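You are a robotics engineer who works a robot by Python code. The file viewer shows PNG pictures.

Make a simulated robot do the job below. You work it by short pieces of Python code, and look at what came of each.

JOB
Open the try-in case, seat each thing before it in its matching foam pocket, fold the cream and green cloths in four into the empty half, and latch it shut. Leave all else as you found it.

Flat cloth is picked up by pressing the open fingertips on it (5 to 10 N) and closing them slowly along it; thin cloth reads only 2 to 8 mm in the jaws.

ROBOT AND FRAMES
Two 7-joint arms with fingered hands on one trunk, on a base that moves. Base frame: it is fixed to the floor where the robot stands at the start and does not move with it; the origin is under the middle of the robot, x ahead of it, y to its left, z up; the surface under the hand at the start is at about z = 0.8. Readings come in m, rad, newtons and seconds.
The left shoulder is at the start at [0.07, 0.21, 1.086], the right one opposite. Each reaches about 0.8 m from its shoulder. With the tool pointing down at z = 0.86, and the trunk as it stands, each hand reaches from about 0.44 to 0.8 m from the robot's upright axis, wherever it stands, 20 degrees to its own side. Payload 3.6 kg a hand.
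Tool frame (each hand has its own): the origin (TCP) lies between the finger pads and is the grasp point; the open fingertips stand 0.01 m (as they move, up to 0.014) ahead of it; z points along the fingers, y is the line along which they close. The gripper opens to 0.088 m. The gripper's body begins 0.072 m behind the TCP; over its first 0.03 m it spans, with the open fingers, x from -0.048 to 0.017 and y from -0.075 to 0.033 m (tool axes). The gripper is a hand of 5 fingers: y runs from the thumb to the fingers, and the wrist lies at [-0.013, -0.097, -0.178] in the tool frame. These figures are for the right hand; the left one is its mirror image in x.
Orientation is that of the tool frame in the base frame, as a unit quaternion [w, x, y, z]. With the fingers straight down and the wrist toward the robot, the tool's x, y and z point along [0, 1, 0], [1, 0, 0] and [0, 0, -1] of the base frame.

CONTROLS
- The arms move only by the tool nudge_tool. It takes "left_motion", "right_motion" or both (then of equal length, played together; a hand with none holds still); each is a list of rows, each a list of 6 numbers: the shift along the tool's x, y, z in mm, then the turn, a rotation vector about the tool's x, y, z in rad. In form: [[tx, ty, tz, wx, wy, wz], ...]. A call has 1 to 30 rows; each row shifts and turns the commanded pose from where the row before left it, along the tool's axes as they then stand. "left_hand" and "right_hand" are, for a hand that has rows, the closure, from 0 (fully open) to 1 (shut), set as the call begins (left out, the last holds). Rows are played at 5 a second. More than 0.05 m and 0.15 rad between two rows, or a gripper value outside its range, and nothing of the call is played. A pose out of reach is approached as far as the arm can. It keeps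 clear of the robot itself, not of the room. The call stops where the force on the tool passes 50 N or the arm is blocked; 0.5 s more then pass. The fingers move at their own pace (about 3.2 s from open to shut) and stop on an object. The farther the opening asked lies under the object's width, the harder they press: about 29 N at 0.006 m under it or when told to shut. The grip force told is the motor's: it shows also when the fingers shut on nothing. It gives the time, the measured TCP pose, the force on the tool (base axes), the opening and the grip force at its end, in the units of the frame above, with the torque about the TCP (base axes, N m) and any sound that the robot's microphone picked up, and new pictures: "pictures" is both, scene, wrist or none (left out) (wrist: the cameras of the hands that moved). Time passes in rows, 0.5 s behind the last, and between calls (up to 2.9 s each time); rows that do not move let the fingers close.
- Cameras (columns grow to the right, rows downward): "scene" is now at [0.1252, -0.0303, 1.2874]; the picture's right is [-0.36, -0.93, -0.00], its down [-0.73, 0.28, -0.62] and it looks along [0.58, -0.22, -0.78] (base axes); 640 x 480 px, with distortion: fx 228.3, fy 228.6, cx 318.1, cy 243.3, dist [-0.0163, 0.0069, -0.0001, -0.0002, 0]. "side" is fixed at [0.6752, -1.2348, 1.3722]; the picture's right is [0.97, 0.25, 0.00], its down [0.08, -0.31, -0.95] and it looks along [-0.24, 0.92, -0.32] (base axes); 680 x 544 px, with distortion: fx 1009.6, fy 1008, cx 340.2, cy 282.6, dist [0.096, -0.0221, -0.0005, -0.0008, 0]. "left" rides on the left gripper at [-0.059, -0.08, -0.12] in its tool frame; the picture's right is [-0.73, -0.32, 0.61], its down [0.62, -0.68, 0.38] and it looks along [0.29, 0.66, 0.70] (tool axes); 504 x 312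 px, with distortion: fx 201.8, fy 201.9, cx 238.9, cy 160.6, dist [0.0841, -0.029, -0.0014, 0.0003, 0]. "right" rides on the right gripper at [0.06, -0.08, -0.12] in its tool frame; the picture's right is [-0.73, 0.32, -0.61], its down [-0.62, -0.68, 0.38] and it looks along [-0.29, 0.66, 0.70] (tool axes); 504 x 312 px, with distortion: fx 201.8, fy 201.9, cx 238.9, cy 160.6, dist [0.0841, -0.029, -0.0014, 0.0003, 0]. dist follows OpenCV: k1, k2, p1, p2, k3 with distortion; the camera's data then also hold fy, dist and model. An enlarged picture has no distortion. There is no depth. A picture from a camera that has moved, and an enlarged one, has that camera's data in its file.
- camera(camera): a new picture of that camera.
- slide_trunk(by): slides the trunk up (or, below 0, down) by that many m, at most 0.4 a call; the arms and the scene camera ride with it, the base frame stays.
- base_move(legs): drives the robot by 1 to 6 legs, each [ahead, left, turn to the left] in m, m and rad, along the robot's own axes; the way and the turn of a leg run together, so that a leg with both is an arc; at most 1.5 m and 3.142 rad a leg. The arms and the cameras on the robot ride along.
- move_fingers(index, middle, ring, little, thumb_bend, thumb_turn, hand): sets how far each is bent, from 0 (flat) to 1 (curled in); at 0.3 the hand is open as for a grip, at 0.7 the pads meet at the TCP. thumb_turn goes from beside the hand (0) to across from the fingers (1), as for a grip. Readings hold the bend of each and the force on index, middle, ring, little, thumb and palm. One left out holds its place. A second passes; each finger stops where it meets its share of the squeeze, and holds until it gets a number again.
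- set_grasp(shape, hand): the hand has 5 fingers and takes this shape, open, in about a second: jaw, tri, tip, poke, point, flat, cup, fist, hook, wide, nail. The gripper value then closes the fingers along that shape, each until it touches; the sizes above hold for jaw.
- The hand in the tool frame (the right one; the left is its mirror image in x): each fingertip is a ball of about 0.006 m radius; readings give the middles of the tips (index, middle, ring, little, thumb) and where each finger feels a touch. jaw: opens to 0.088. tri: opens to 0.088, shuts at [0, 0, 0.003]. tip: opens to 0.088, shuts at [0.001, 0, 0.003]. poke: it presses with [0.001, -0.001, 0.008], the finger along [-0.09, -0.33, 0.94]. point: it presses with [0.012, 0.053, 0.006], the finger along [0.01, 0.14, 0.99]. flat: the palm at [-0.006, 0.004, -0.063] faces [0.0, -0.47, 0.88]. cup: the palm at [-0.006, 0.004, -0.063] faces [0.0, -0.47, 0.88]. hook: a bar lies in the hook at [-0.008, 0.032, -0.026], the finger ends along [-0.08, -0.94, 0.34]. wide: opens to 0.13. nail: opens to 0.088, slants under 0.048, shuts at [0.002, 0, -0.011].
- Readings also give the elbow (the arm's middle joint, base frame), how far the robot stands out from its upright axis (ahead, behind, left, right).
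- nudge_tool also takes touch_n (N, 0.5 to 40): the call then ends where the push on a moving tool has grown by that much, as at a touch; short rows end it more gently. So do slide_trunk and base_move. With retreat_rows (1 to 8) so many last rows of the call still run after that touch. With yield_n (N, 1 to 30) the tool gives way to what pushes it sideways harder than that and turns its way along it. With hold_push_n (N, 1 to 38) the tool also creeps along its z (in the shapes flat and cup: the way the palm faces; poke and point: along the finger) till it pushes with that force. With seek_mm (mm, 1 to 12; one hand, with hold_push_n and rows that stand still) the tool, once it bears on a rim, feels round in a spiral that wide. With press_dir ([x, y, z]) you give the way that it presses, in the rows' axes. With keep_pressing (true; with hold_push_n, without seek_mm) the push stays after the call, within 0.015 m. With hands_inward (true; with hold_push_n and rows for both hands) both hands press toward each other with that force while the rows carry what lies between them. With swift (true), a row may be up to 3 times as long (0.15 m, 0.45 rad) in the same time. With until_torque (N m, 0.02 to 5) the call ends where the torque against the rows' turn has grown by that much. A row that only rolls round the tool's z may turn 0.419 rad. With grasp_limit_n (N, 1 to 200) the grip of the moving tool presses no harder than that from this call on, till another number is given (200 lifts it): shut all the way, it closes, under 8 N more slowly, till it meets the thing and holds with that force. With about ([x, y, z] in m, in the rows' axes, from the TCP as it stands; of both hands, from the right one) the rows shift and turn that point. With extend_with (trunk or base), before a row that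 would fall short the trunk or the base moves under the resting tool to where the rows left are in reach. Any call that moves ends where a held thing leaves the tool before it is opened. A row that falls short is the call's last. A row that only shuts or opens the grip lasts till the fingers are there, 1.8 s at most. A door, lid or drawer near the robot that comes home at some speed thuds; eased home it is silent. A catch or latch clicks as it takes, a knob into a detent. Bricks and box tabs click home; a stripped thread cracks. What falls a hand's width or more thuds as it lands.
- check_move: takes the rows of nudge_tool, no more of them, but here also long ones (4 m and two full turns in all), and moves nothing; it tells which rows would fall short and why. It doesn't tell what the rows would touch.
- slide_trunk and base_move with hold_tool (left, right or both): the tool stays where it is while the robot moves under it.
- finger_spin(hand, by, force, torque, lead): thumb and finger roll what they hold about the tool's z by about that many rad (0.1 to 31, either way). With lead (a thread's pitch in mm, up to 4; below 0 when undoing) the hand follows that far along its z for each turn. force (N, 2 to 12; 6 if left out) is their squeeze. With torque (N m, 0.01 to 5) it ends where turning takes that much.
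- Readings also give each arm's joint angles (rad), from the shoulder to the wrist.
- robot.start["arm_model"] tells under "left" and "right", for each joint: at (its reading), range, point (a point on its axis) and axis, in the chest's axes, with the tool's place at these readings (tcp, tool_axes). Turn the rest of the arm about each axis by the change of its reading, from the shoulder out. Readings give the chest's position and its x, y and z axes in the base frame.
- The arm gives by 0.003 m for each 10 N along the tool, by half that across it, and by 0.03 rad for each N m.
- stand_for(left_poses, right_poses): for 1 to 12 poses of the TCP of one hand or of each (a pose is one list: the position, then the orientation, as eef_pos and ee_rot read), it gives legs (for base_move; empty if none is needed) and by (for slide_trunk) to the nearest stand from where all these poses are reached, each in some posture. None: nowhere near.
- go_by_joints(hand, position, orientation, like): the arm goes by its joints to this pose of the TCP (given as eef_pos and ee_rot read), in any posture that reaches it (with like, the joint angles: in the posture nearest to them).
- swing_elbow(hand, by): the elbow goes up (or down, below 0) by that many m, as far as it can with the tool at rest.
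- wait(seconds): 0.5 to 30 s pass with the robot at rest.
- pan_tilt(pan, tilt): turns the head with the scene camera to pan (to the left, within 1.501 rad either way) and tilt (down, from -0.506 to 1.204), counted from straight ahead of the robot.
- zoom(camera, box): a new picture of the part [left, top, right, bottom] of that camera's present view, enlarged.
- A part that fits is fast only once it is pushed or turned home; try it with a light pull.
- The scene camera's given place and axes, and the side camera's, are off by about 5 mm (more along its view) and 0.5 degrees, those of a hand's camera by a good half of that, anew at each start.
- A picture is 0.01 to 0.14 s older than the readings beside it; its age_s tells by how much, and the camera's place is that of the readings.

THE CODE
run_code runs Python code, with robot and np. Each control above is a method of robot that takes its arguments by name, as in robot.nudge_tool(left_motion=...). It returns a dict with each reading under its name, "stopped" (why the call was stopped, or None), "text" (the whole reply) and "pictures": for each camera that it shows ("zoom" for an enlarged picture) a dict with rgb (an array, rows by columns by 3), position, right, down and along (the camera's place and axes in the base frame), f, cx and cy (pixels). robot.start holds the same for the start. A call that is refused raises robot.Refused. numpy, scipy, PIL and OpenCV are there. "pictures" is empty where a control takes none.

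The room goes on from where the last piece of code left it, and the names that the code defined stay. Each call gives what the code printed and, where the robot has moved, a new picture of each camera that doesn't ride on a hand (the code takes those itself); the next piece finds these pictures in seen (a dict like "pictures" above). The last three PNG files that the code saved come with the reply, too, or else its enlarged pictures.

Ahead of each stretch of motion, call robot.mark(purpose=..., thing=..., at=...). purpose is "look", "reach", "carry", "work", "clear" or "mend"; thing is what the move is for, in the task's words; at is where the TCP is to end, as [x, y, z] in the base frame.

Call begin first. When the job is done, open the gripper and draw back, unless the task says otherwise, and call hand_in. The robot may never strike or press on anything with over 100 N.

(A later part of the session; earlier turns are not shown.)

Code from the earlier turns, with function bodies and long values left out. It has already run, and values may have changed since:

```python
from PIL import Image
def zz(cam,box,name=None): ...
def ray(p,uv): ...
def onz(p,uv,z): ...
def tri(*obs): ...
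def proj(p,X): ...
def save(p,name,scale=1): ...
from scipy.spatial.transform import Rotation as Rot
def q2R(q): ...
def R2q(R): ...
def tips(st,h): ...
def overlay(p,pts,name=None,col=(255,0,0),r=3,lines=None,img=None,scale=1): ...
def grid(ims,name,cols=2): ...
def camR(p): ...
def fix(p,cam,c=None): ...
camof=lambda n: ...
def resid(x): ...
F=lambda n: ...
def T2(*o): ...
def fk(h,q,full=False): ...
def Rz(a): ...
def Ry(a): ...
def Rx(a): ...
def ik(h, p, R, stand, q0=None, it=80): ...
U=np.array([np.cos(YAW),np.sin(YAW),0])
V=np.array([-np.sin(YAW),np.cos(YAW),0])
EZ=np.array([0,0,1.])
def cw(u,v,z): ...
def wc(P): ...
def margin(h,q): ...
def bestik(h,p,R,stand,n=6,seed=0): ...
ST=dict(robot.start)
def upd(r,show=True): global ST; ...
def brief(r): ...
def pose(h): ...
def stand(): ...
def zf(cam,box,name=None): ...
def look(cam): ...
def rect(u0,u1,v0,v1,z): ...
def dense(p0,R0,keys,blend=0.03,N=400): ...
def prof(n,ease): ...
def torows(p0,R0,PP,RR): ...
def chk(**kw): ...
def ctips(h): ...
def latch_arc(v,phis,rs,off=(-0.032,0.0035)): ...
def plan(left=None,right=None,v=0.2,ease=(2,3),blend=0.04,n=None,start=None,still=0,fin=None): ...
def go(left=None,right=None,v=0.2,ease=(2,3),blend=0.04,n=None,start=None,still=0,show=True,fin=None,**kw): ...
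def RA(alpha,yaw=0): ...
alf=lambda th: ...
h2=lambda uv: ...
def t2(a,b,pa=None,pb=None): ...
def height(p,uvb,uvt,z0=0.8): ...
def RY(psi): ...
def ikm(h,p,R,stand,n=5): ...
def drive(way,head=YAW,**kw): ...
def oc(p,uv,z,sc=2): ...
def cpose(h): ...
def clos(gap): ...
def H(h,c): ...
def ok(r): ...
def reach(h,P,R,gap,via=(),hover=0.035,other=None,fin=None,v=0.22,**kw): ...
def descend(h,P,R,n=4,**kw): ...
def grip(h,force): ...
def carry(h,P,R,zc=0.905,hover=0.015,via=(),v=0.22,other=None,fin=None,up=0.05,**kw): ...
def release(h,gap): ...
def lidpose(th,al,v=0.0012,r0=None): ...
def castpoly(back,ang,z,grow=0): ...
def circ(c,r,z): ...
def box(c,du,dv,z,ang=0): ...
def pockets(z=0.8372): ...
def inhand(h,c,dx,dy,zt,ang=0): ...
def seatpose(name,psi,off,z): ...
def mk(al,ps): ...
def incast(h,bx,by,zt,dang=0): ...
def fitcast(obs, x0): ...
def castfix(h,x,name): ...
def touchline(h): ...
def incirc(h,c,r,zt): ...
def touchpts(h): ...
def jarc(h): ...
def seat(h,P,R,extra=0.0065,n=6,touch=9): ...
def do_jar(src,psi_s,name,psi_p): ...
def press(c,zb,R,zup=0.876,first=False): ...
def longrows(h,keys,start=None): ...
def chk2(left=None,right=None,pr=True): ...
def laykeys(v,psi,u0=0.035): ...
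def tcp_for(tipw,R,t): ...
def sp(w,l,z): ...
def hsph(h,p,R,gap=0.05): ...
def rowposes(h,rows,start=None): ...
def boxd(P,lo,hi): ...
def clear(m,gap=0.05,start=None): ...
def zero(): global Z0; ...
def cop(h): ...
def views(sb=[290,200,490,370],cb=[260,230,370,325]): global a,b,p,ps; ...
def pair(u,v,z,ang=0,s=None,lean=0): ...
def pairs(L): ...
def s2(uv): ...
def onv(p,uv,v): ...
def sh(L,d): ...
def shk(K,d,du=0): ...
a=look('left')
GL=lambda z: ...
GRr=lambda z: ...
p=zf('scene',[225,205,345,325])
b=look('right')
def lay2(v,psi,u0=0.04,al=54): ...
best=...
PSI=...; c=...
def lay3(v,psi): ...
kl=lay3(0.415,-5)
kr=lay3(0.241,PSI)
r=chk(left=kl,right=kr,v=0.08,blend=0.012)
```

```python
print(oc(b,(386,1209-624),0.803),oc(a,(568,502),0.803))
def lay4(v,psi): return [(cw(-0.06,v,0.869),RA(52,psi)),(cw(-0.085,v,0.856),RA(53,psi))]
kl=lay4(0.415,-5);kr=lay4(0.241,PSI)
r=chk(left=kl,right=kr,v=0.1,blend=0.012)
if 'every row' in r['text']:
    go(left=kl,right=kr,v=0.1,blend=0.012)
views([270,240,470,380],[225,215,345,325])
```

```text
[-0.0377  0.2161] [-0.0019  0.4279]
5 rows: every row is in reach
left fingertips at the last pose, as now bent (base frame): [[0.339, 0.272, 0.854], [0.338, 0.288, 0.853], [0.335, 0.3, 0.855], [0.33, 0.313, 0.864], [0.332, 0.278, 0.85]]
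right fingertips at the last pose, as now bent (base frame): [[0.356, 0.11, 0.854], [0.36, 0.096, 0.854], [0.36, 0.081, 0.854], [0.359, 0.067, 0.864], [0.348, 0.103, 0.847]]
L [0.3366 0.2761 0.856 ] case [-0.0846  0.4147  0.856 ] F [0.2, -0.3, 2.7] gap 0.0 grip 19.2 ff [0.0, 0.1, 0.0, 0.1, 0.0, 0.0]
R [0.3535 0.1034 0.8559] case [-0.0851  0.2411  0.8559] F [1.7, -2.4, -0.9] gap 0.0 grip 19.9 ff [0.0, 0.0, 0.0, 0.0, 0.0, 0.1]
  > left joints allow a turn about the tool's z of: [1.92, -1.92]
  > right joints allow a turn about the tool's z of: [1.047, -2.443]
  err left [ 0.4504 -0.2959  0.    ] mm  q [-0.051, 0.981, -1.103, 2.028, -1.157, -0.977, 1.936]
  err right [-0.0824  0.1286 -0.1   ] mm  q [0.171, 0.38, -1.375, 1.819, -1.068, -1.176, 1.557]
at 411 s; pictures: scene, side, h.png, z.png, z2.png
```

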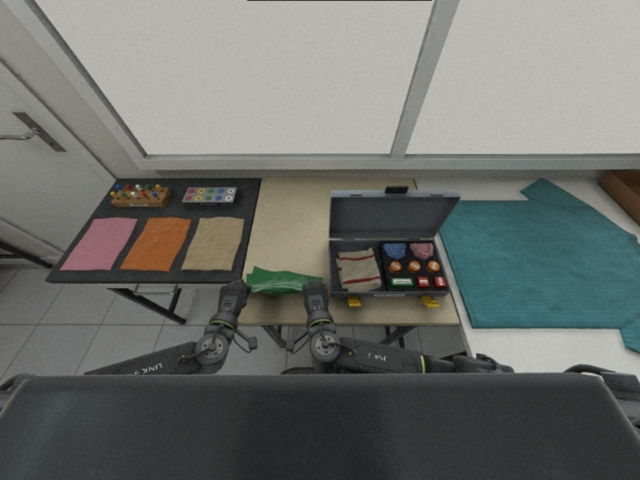

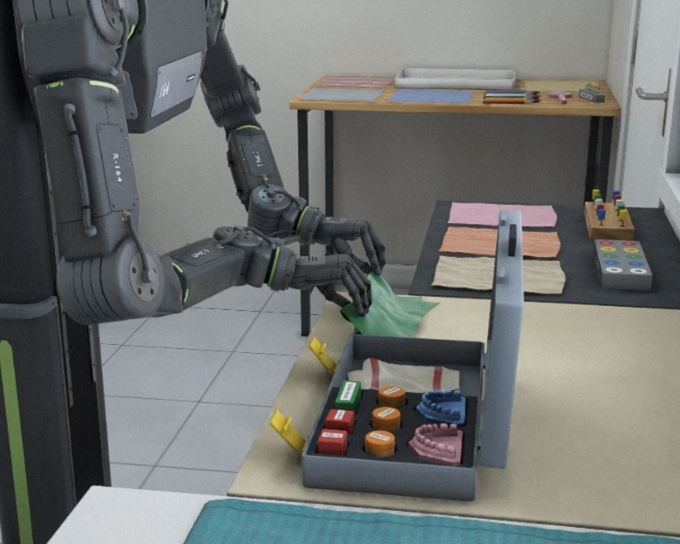

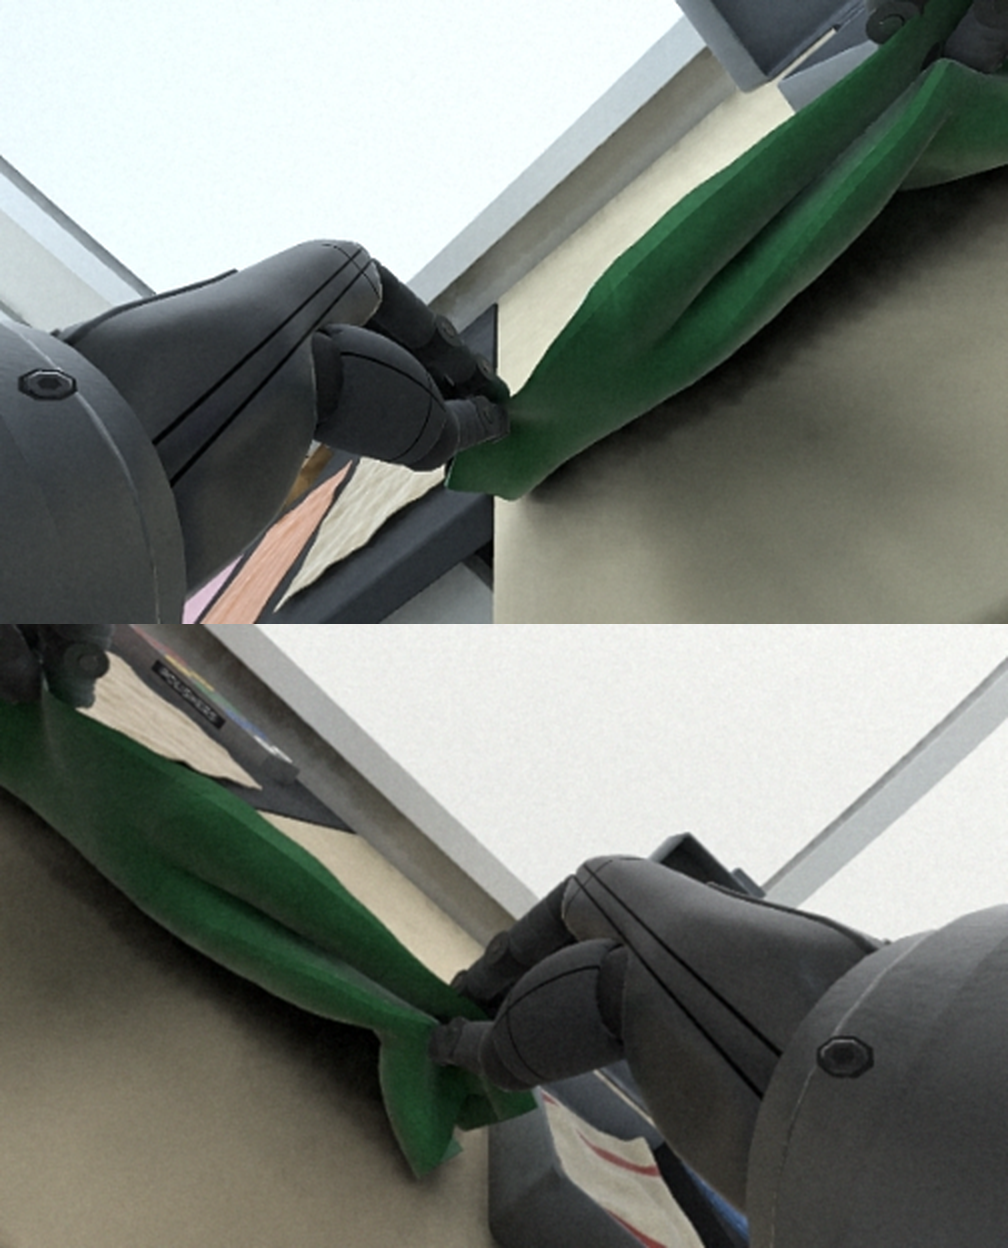

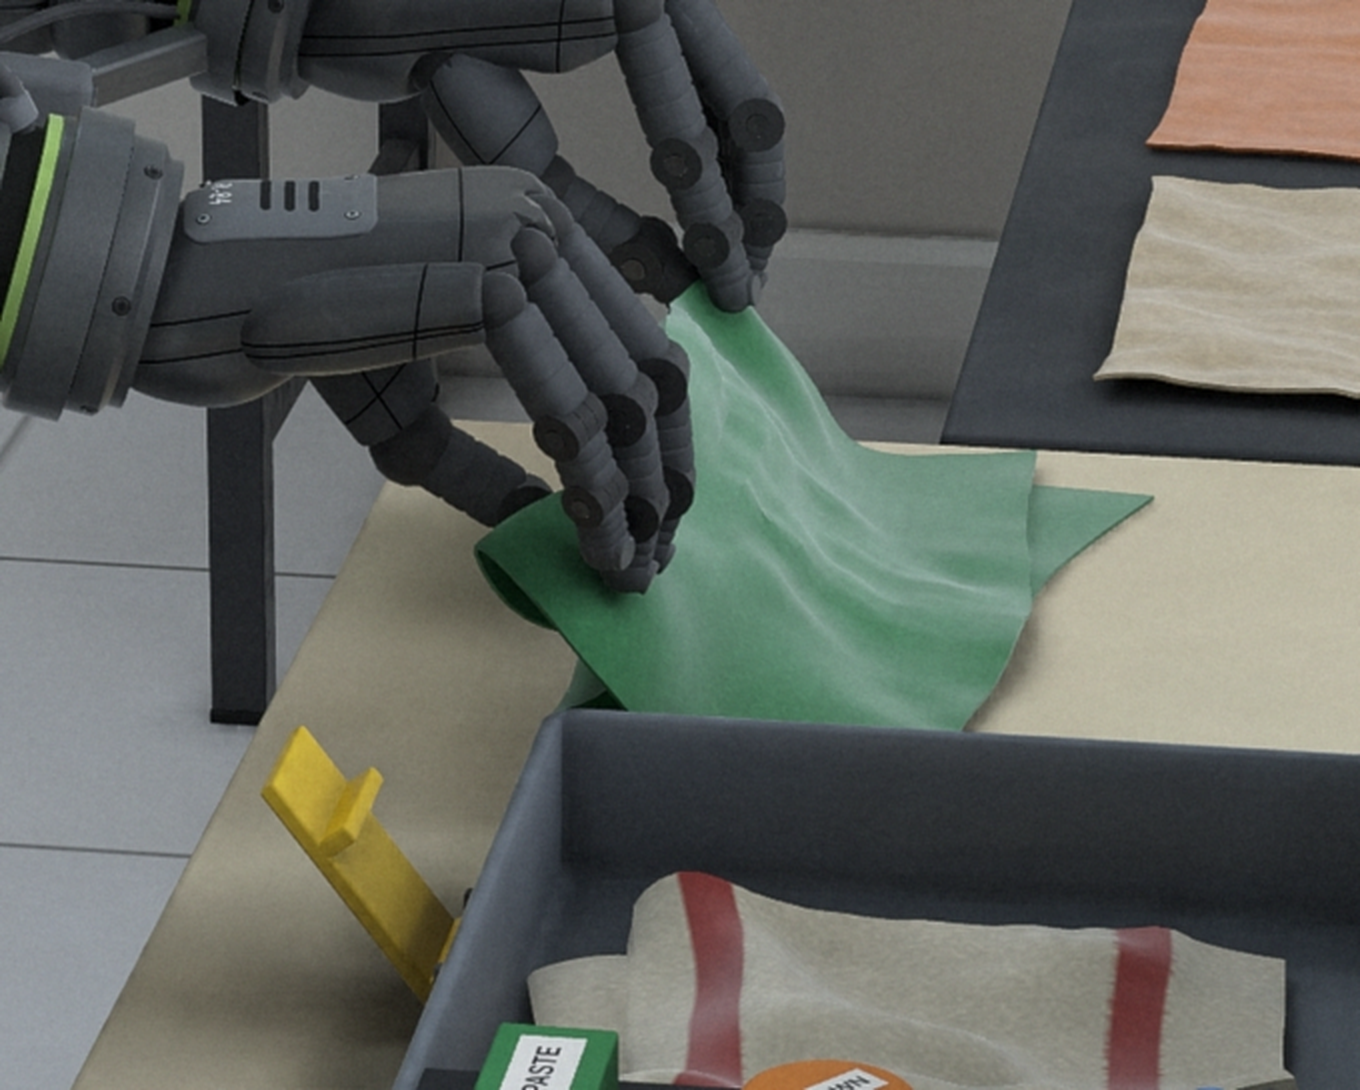

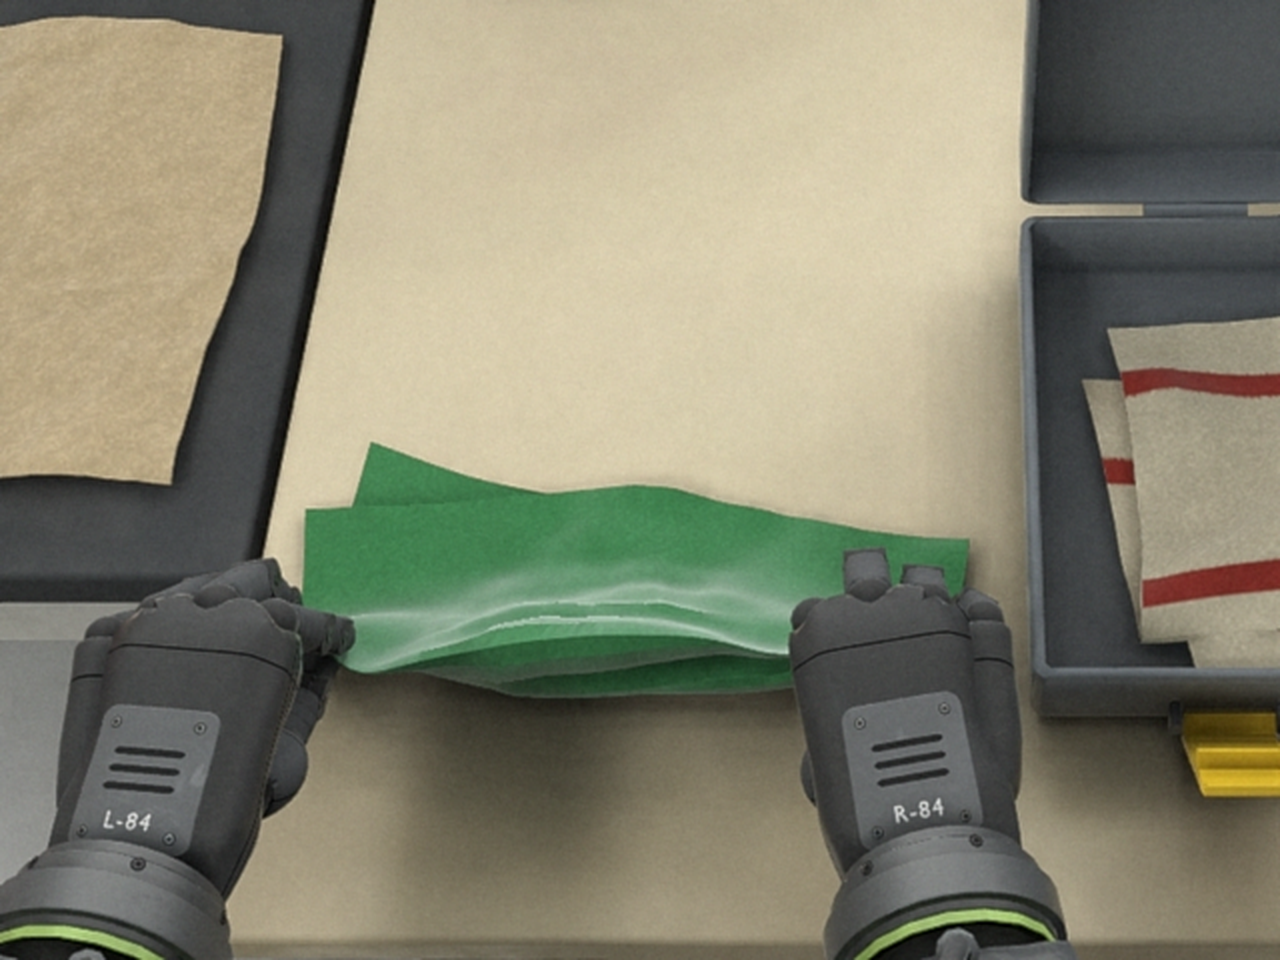

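```python
c=zf('right',[150,190,310,300]);save(c,'c.png',2)
d=zf('left',[400,10,504,110]);save(d,'d.png',2)
print(oc(b,(422,1178-624),0.803),oc(b,(461,1148-624),0.803))
for uv in[(371,442),(306,509),(969,539)]: print(oc(p,uv,0.804))
```

```text
[-0.0972  0.2138] [-0.0657  0.1965]
[0.0161 0.425 ]
[-0.0117  0.4452]
[-0.0258  0.1978]
at 411 s; pictures: c.png, d.png
```

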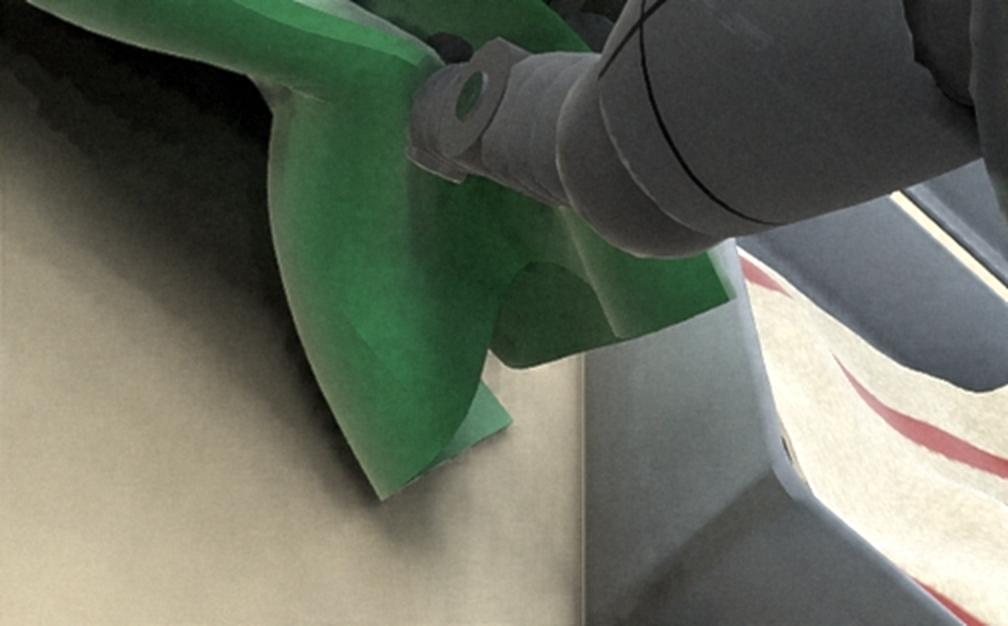

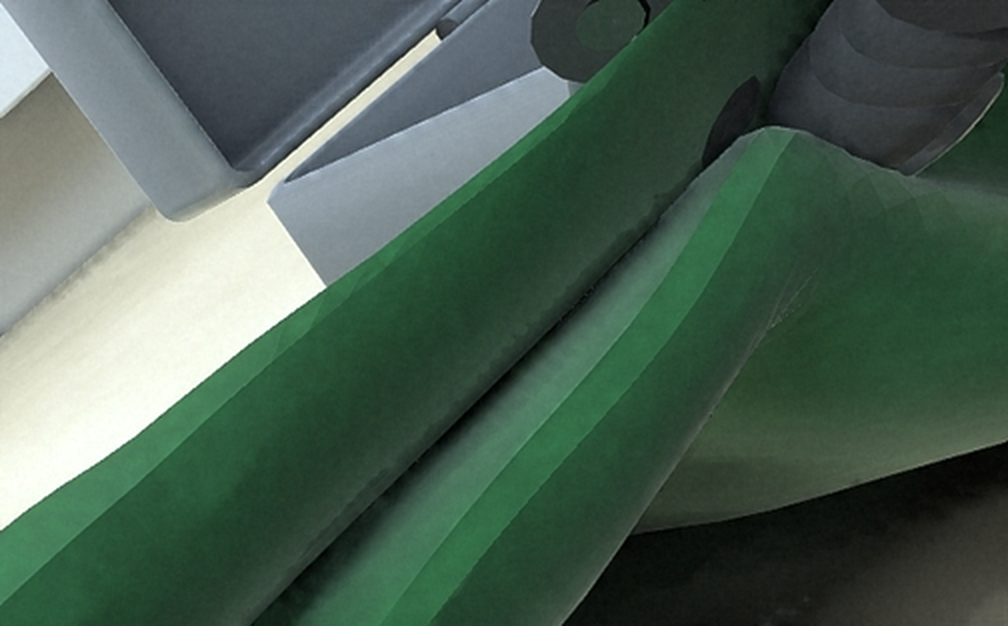

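```python
kl=[(cw(-0.112,0.415,0.835),RA(56,-5))];kr=[(cw(-0.115,0.241,0.836),RA(56,PSI))]
kl2=[(cw(-0.135,0.417,0.838),RA(58,-5)),(cw(-0.15,0.425,0.885),RA(68,-18))];kr2=[(cw(-0.138,0.24,0.839),RA(58,PSI)),(cw(-0.152,0.235,0.892),RA(68,22))]
r=chk(left=kl+kl2,right=kr+kr2,v=0.1,blend=0.015);c=clear(plan(left=kl+kl2,right=kr+kr2,v=0.1,blend=0.015),0.04)
if 'every row' in r['text'] and c>0.004:
    go(left=kl,right=kr,v=0.08,show=False)
    robot.mark(purpose='clear',thing='green cloth',at=[float(x) for x in kr2[-1][0]])
    m=plan(left=kl2,right=kr2,v=0.07,blend=0.015);m={k:[[0.]*6]*3+v for k,v in m.items()}
    upd(robot.nudge_tool(**m,left_hand=clos(0.04),right_hand=clos(0.04)))
views([270,240,470,380],[225,225,345,335])
```

```text
10 rows: every row is in reach
left fingertips at the last pose, as now bent (base frame): [[0.271, 0.275, 0.882], [0.273, 0.291, 0.881], [0.274, 0.303, 0.884], [0.274, 0.316, 0.894], [0.265, 0.282, 0.88]]
right fingertips at the last pose, as now bent (base frame): [[0.288, 0.098, 0.889], [0.295, 0.084, 0.89], [0.298, 0.07, 0.89], [0.302, 0.058, 0.901], [0.28, 0.088, 0.885]]
clearance mm: {}
L [0.2704 0.2793 0.8851] case [-0.1501  0.4245  0.8851] F [0.4, 0.0, 0.8] gap 0.0407 grip 0.0 ff [0.0, 0.1, 0.0, 0.0, 0.0, 0.1]
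R [0.2874 0.0908 0.892 ] case [-0.1521  0.2352  0.892 ] F [0.5, -1.5, -1.3] gap 0.0399 grip 0.1 ff [0.0, 0.0, 0.0, 0.0, 0.0, 0.0]
  > left joints allow a turn about the tool's z of: [0.873, -1.745]
  > right joints allow a turn about the tool's z of: [1.047, -2.269]
at 417 s; pictures: scene, side, h.png, z.png, z2.png
```

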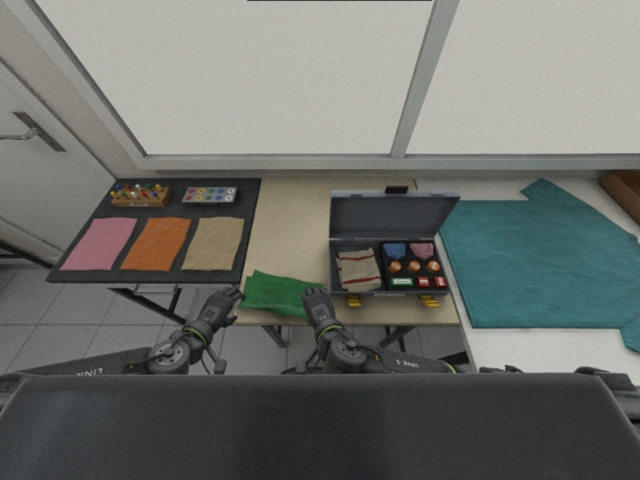

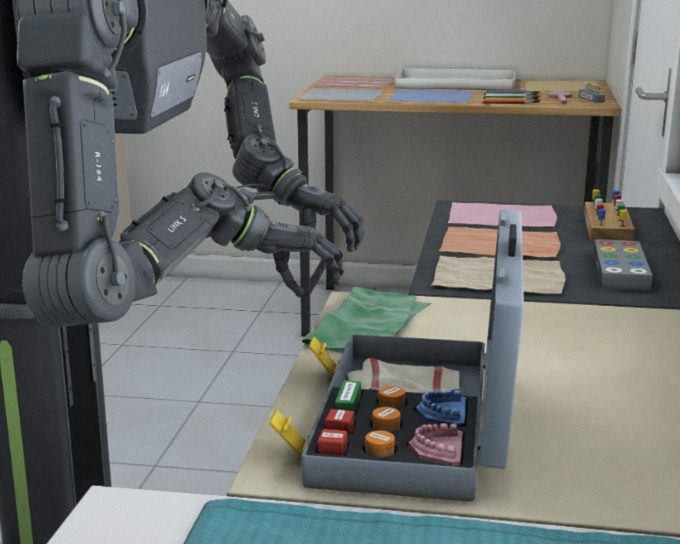

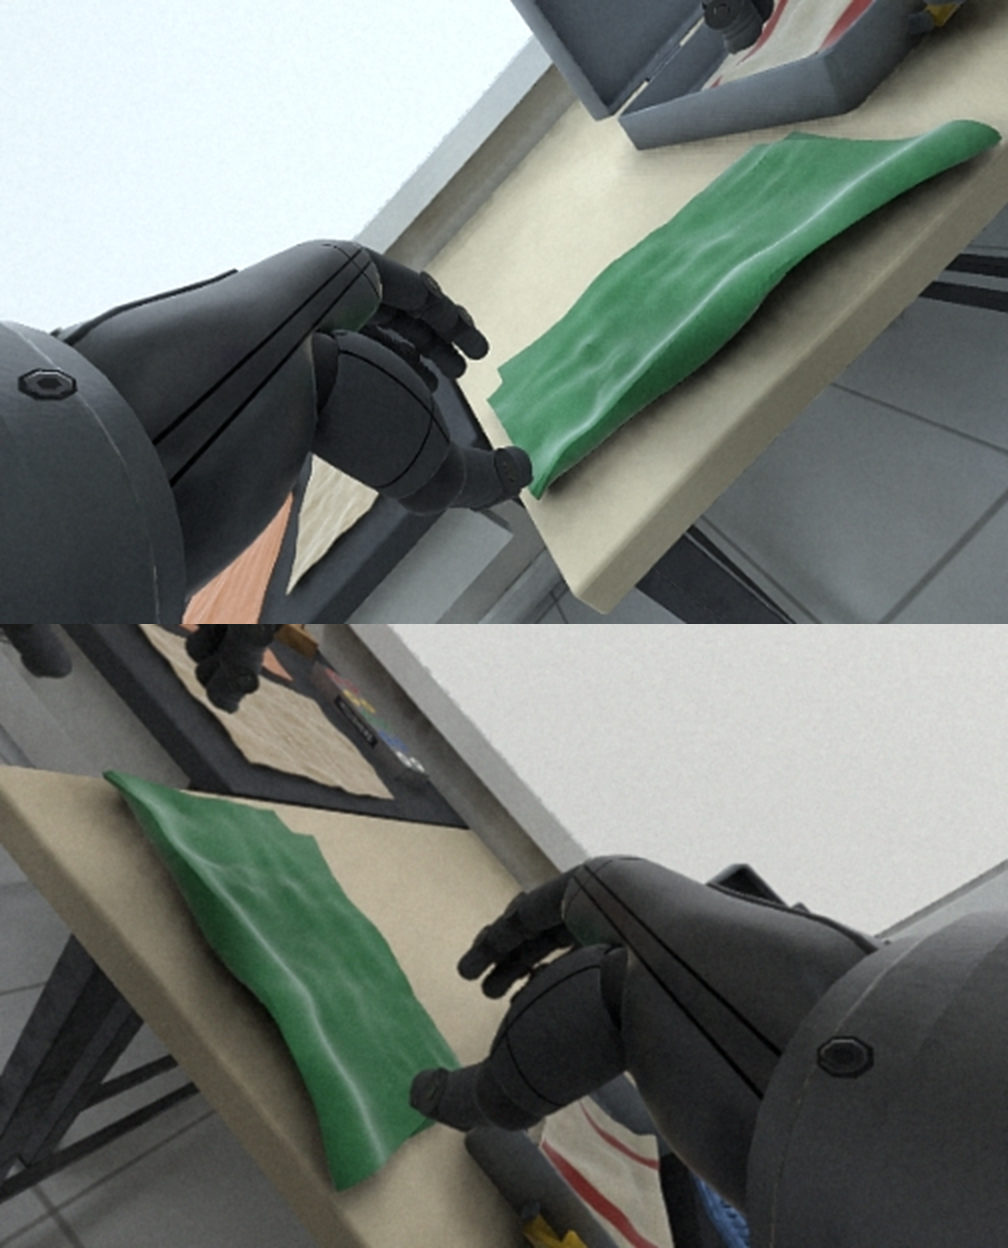

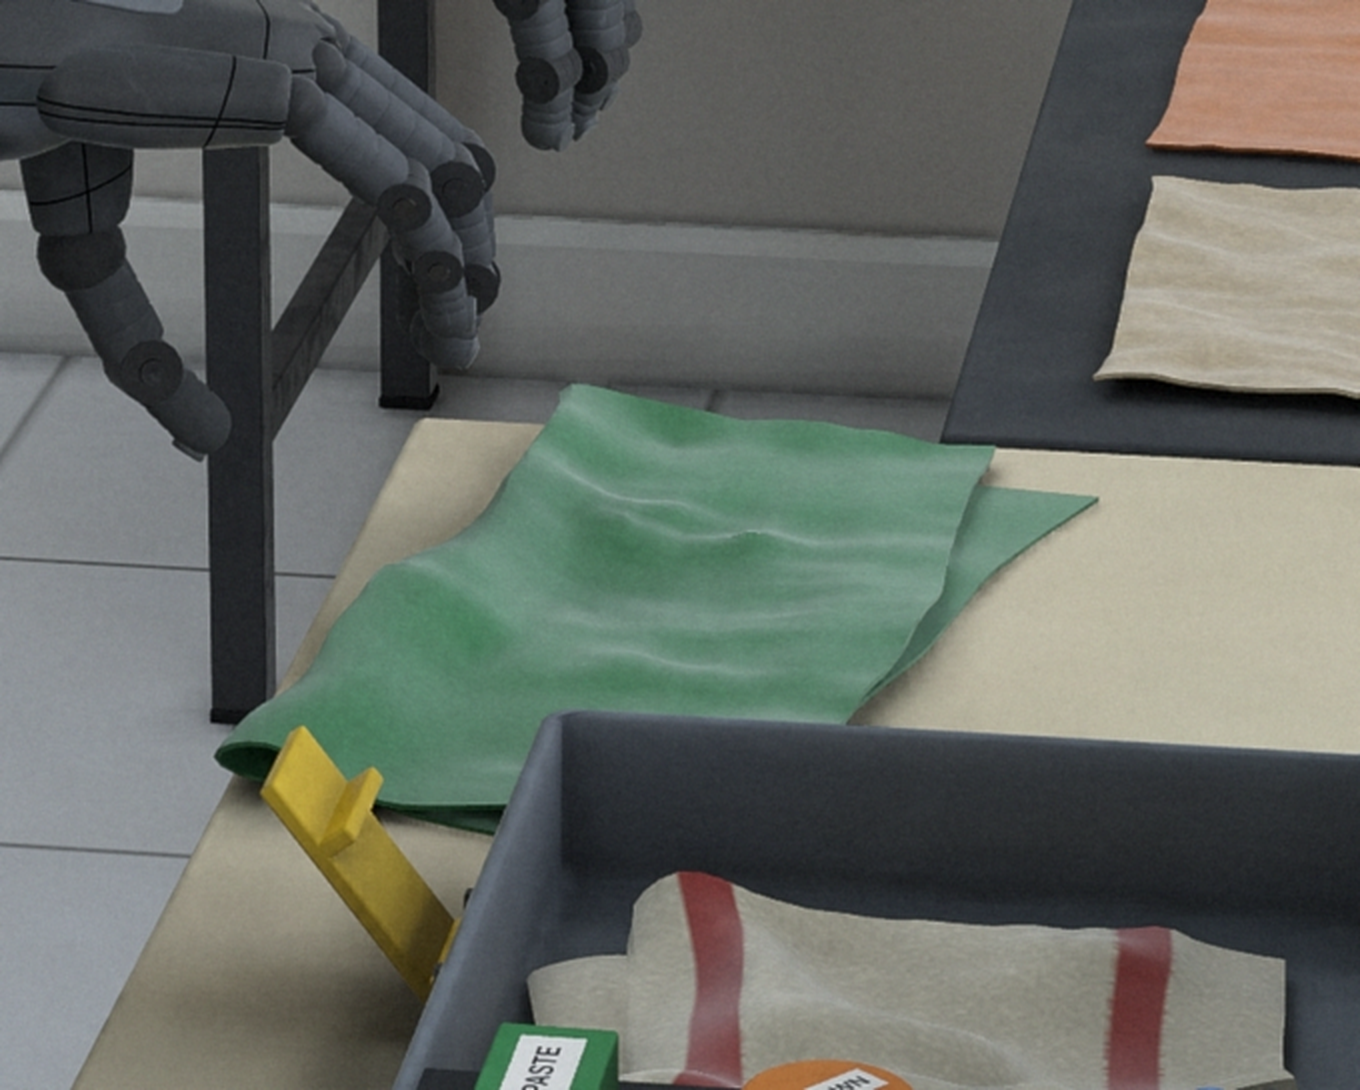

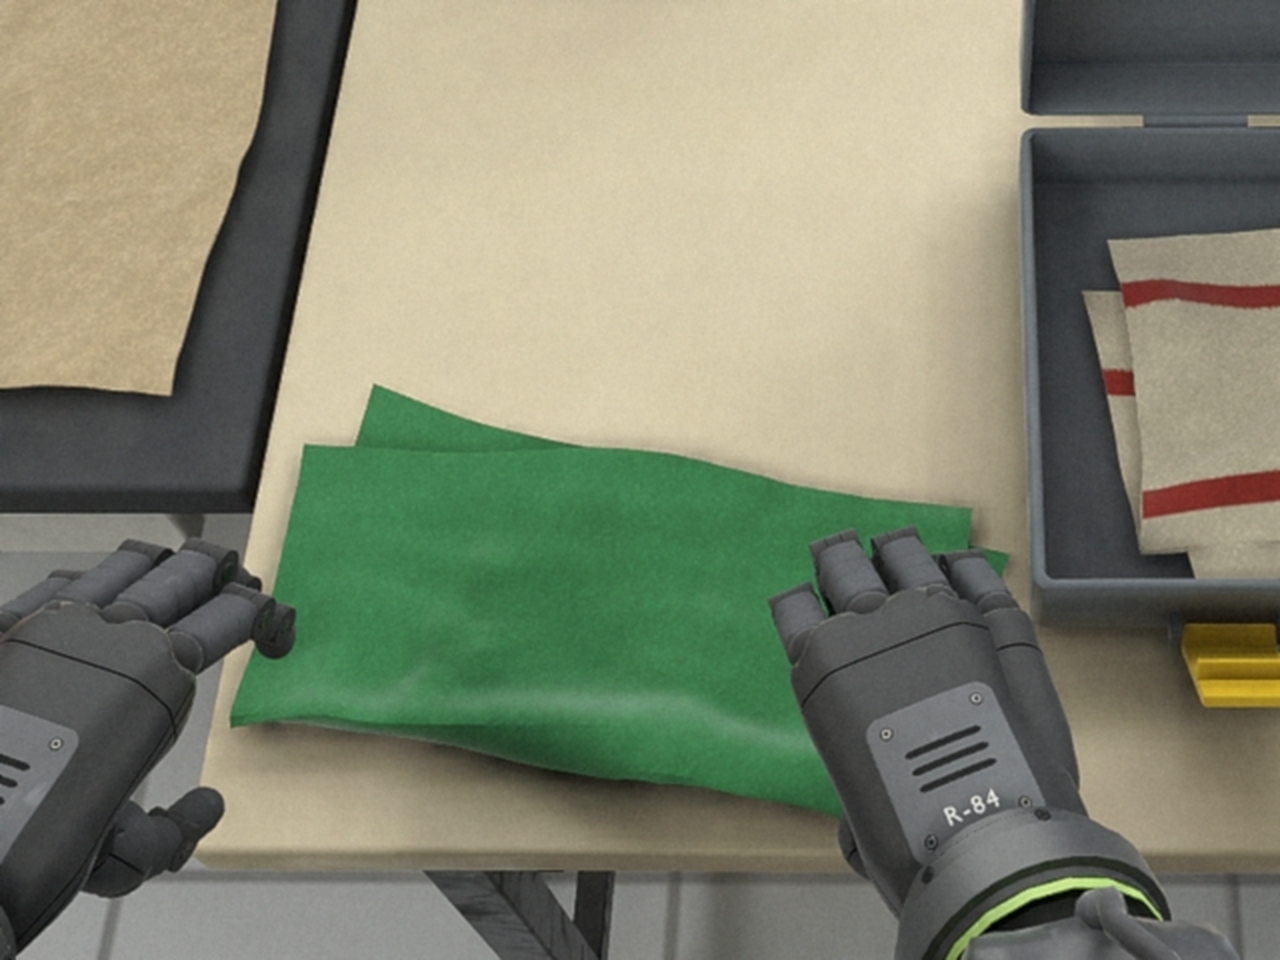

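```python
G={nm:oc(p,uv,z) for nm,uv,z in [('BL',(374,384),0.803),('TL',(304,444),0.804),('TR',(971,508),0.804),('BR',(1007,553),0.803),('foldL',(231,725),0.81),('Tedge',(283,565),0.804),('foldM',(600,778),0.808)]};print(G, oc(b,(340,1190-624),0.812))
Rd=RA(96,-92);Rd2=Rot.from_rotvec(V*np.radians(-8)).as_matrix()@Rd
tp=np.array(ST['left_fingertips']);print(tp)
P1=tcp_for(cw(-0.042,0.4375,0.811),Rd2,tp[0]);print(wc(P1),np.array([wc(P1+Rd2@t) for t in tp]))
kl=[(cw(-0.08,0.45,0.875),RA(85,-58)),(P1+EZ*0.025,Rd2),(P1,Rd2)]
r=chk(left=kl+[(P1+U*0.04,Rd2)],v=0.15)
```

```text
{'BL': array([0.0037, 0.4224]), 'TL': array([-0.0213,  0.4445]), 'TR': array([-0.0486,  0.1975]), 'BR': array([-0.0656,  0.1848]), 'foldL': array([-0.1279,  0.4502]), 'Tedge': array([-0.0685,  0.4443]), 'foldM': array([-0.1462,  0.3238])} [-0.1749  0.2163]
[[-0.0044  0.0255  0.0024]
 [ 0.009   0.0256  0.003 ]
 [ 0.0231  0.0262  0.0005]
 [ 0.0354  0.0283 -0.0103]
 [-0.0003 -0.0274  0.0024]]
[-0.0375  0.4624  0.8167] [[-0.042   0.4375  0.811 ]
 [-0.0287  0.437   0.8123]
 [-0.0151  0.4356  0.8166]
 [-0.0045  0.432   0.8287]
 [-0.0369  0.4899  0.8173]]
19 rows: every row is in reach
left fingertips at the last pose, as now bent (base frame): [[0.416, 0.307, 0.811], [0.43, 0.308, 0.813], [0.443, 0.308, 0.818], [0.455, 0.306, 0.829], [0.417, 0.36, 0.818]]
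at 417 s; pictures: scene, side
```

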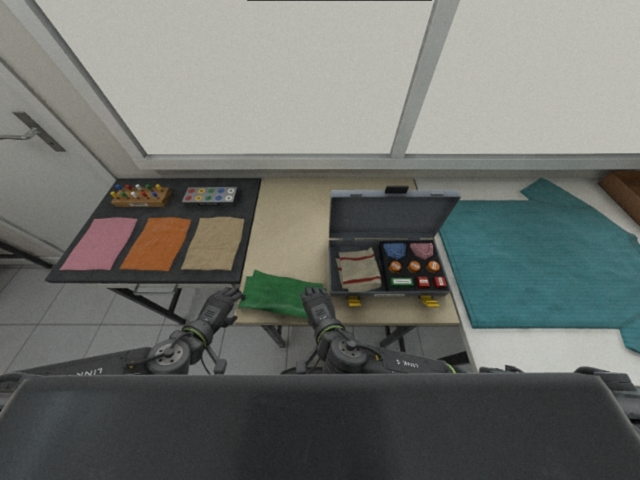

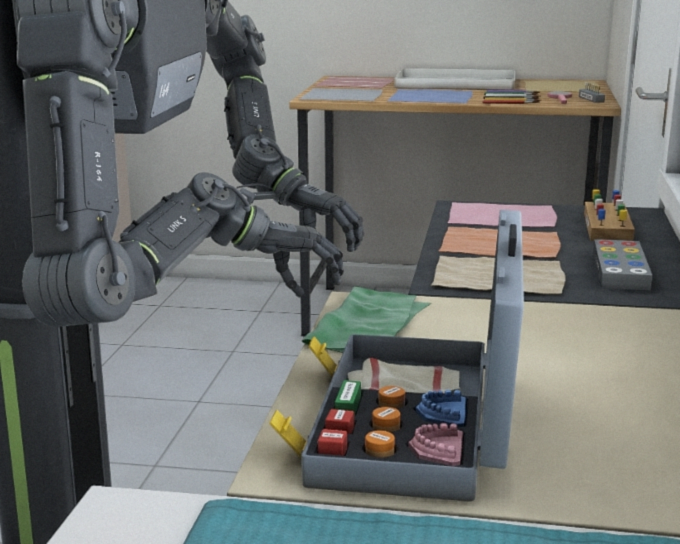

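```python
Rd=RA(101,-92);Rd2=Rot.from_rotvec(V*np.radians(-8)).as_matrix()@Rd
t0=np.array([-0.0047,0.016,0.003])
P1=tcp_for(cw(-0.031,0.4385,0.811),Rd2,t0)
kl=[(cw(-0.08,0.445,0.875),RA(87,-58)),(P1+EZ*0.025,Rd2),(P1,Rd2)]
r=chk(left=kl+[(P1+U*0.04,Rd2)],v=0.15)
if 'every row' in r['text']:
    robot.mark(purpose='reach',thing='green cloth',at=[float(x) for x in P1])
    go(left=kl,v=0.15,left_hand=clos(0.02))
    print(ctips('left'));zero()
    d=cw(-0.031,0.4385,0.8075)-(pose('left')[0]+pose('left')[1]@np.array(ST['left_fingertips'][0]))
    go(left=[(pose('left')[0]+d,Rd2)],n=2,ease=(1,1),still=3,hold_push_n=3)
    print(ctips('left'),ST['left_mean force'],Z0['left'][0])
p=zf('scene',[225,225,345,335]);save(p,'z2.png',2)
a=look('left');save(a,'h.png',2)
```

```text
19 rows: every row is in reach
left fingertips at the last pose, as now bent (base frame): [[0.428, 0.3, 0.81], [0.442, 0.301, 0.812], [0.455, 0.301, 0.816], [0.467, 0.298, 0.828], [0.428, 0.352, 0.822]]
L [0.3904 0.3205 0.8179] case [-0.0266  0.4534  0.8179] F [-1.1, -1.2, 0.9] gap 0.0185 grip 0.0 ff [0.0, 0.0, 0.0, 0.0, 0.1, 0.0]
R [0.2874 0.0906 0.8921] case [-0.1521  0.235   0.8921] F [0.4, -1.6, -0.9] gap 0.0399 grip 0.1 ff [0.0, 0.0, 0.0, 0.1, 0.0, 0.0]
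  > left joints allow a turn about the tool's z of: [2.967, -0.175]
  err left [ 0.0575 -0.0077  0.2333] mm  q [1.244, 0.949, -2.046, 1.644, 1.702, -0.48, -1.138]
[[-0.031   0.4389  0.8108]
 [-0.0168  0.4377  0.8137]
 [-0.0039  0.4353  0.818 ]
 [ 0.0073  0.4321  0.8292]
 [-0.0258  0.4707  0.8187]]
L [0.3904 0.32   0.8155] case [-0.0267  0.4529  0.8155] F [-1.0, -1.2, 1.6] gap 0.0185 grip 0.0 ff [0.0, 0.0, 0.0, 0.0, 0.0, 0.0]
R [0.2875 0.0906 0.8921] case [-0.152   0.235   0.8921] F [0.3, -1.8, -1.2] gap 0.0399 grip 0.1 ff [0.0, 0.1, 0.0, 0.0, 0.1, 0.1]
  > left joints allow a turn about the tool's z of: [2.967, -0.175]
  err left [-0.0014 -0.1068  0.864 ] mm  q [1.237, 0.944, -2.044, 1.637, 1.703, -0.475, -1.14]
[[-0.031   0.4384  0.8084]
 [-0.0168  0.4372  0.8113]
 [-0.0039  0.4349  0.8156]
 [ 0.0073  0.4316  0.8269]
 [-0.0259  0.4702  0.8163]] [-0.92, -1.23, 1.4] [-1.1 -1.2  0.9]
at 422 s; pictures: scene, side, z2.png, h.png
```

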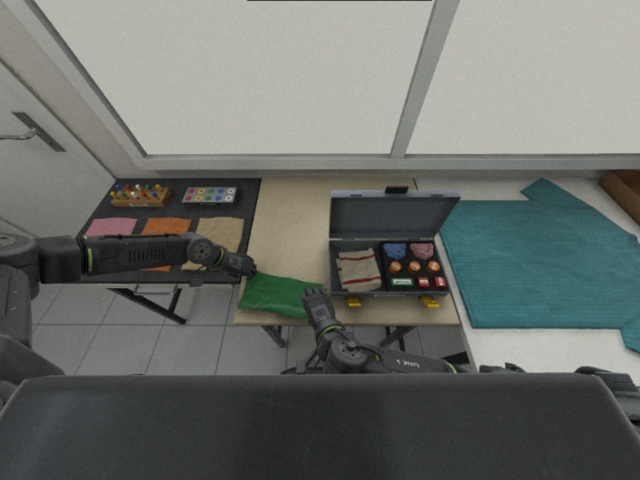

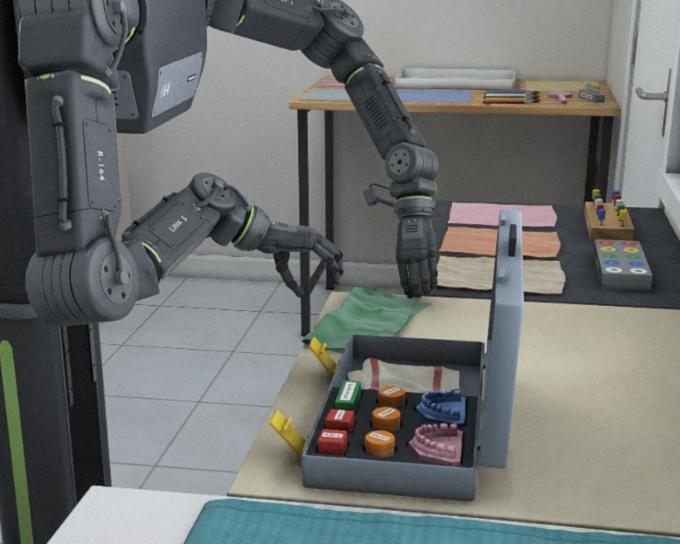

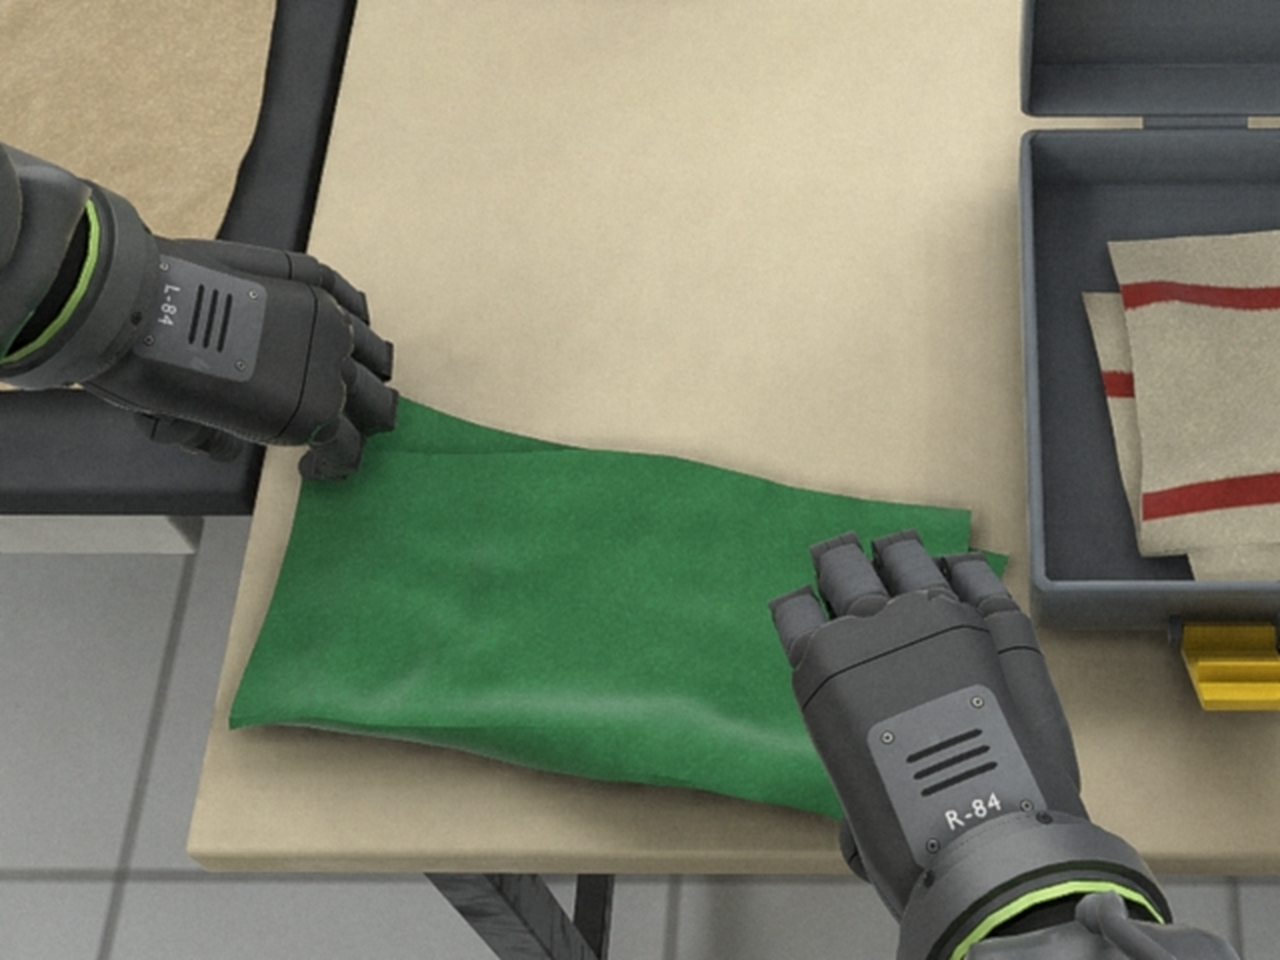

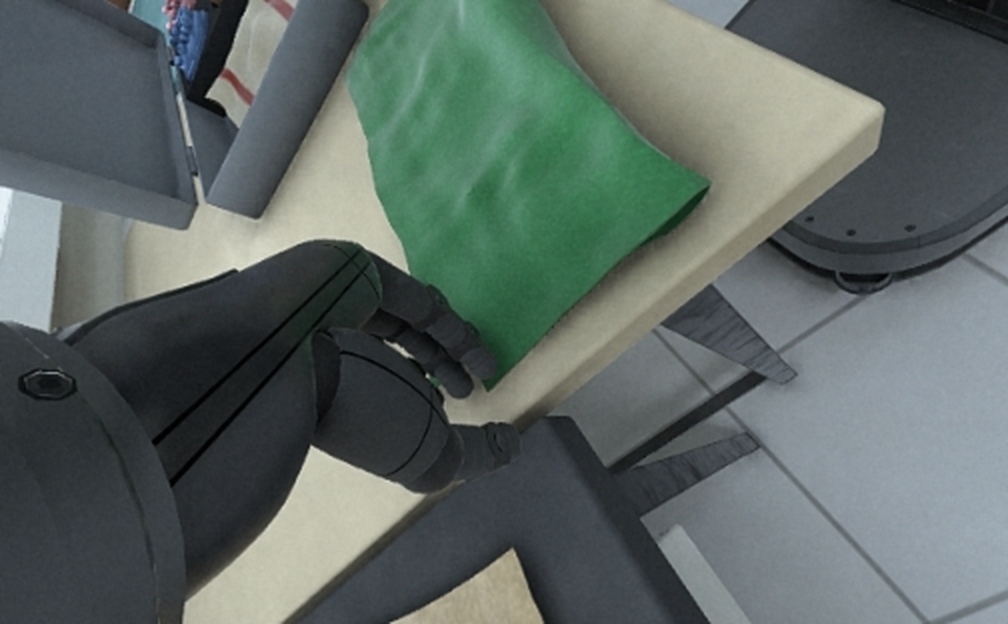

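```python
p0,R0=pose('left');D=U*0.032-V*0.007
robot.mark(purpose='work',thing='green cloth',at=[float(x) for x in p0+D])
d=R0.T@D*1000/6;dz=R0.T@(-EZ*1.8)
rows=[[*dz,0,0,0],[0]*6]+[[*d,0,0,0]]*6
upd(robot.nudge_tool(left_motion=[[float(x) for x in r] for r in rows],hold_push_n=4))
print(ctips('left'))
p=zf('scene',[225,225,345,335]);save(p,'z2.png',2)
a=look('left');b=look('right')
im=Image.new('RGB',(1008,1248))
im.paste(overlay(a,None,scale=2),(0,0));im.paste(overlay(b,None,scale=2),(0,624));im.save('h.png')
```

```text
L [0.4224 0.3159 0.8144] case [0.0048 0.4457 0.8144] F [-1.6, -1.1, 3.3] gap 0.0198 grip 0.1 ff [0.1, 0.0, 0.0, 0.0, 0.0, 0.0]
R [0.2873 0.0905 0.8921] case [-0.1522  0.2349  0.8921] F [0.3, -1.6, -1.2] gap 0.0399 grip 0.0 ff [0.1, 0.1, 0.0, 0.0, 0.0, 0.1]
  > left joints allow a turn about the tool's z of: [2.793, -0.175]
[[-0.0002  0.4304  0.8082]
 [ 0.0146  0.4299  0.8102]
 [ 0.0275  0.4275  0.8145]
 [ 0.0387  0.4243  0.8257]
 [ 0.0056  0.4629  0.8152]]
at 424 s; pictures: scene, side, z2.png, h.png
```

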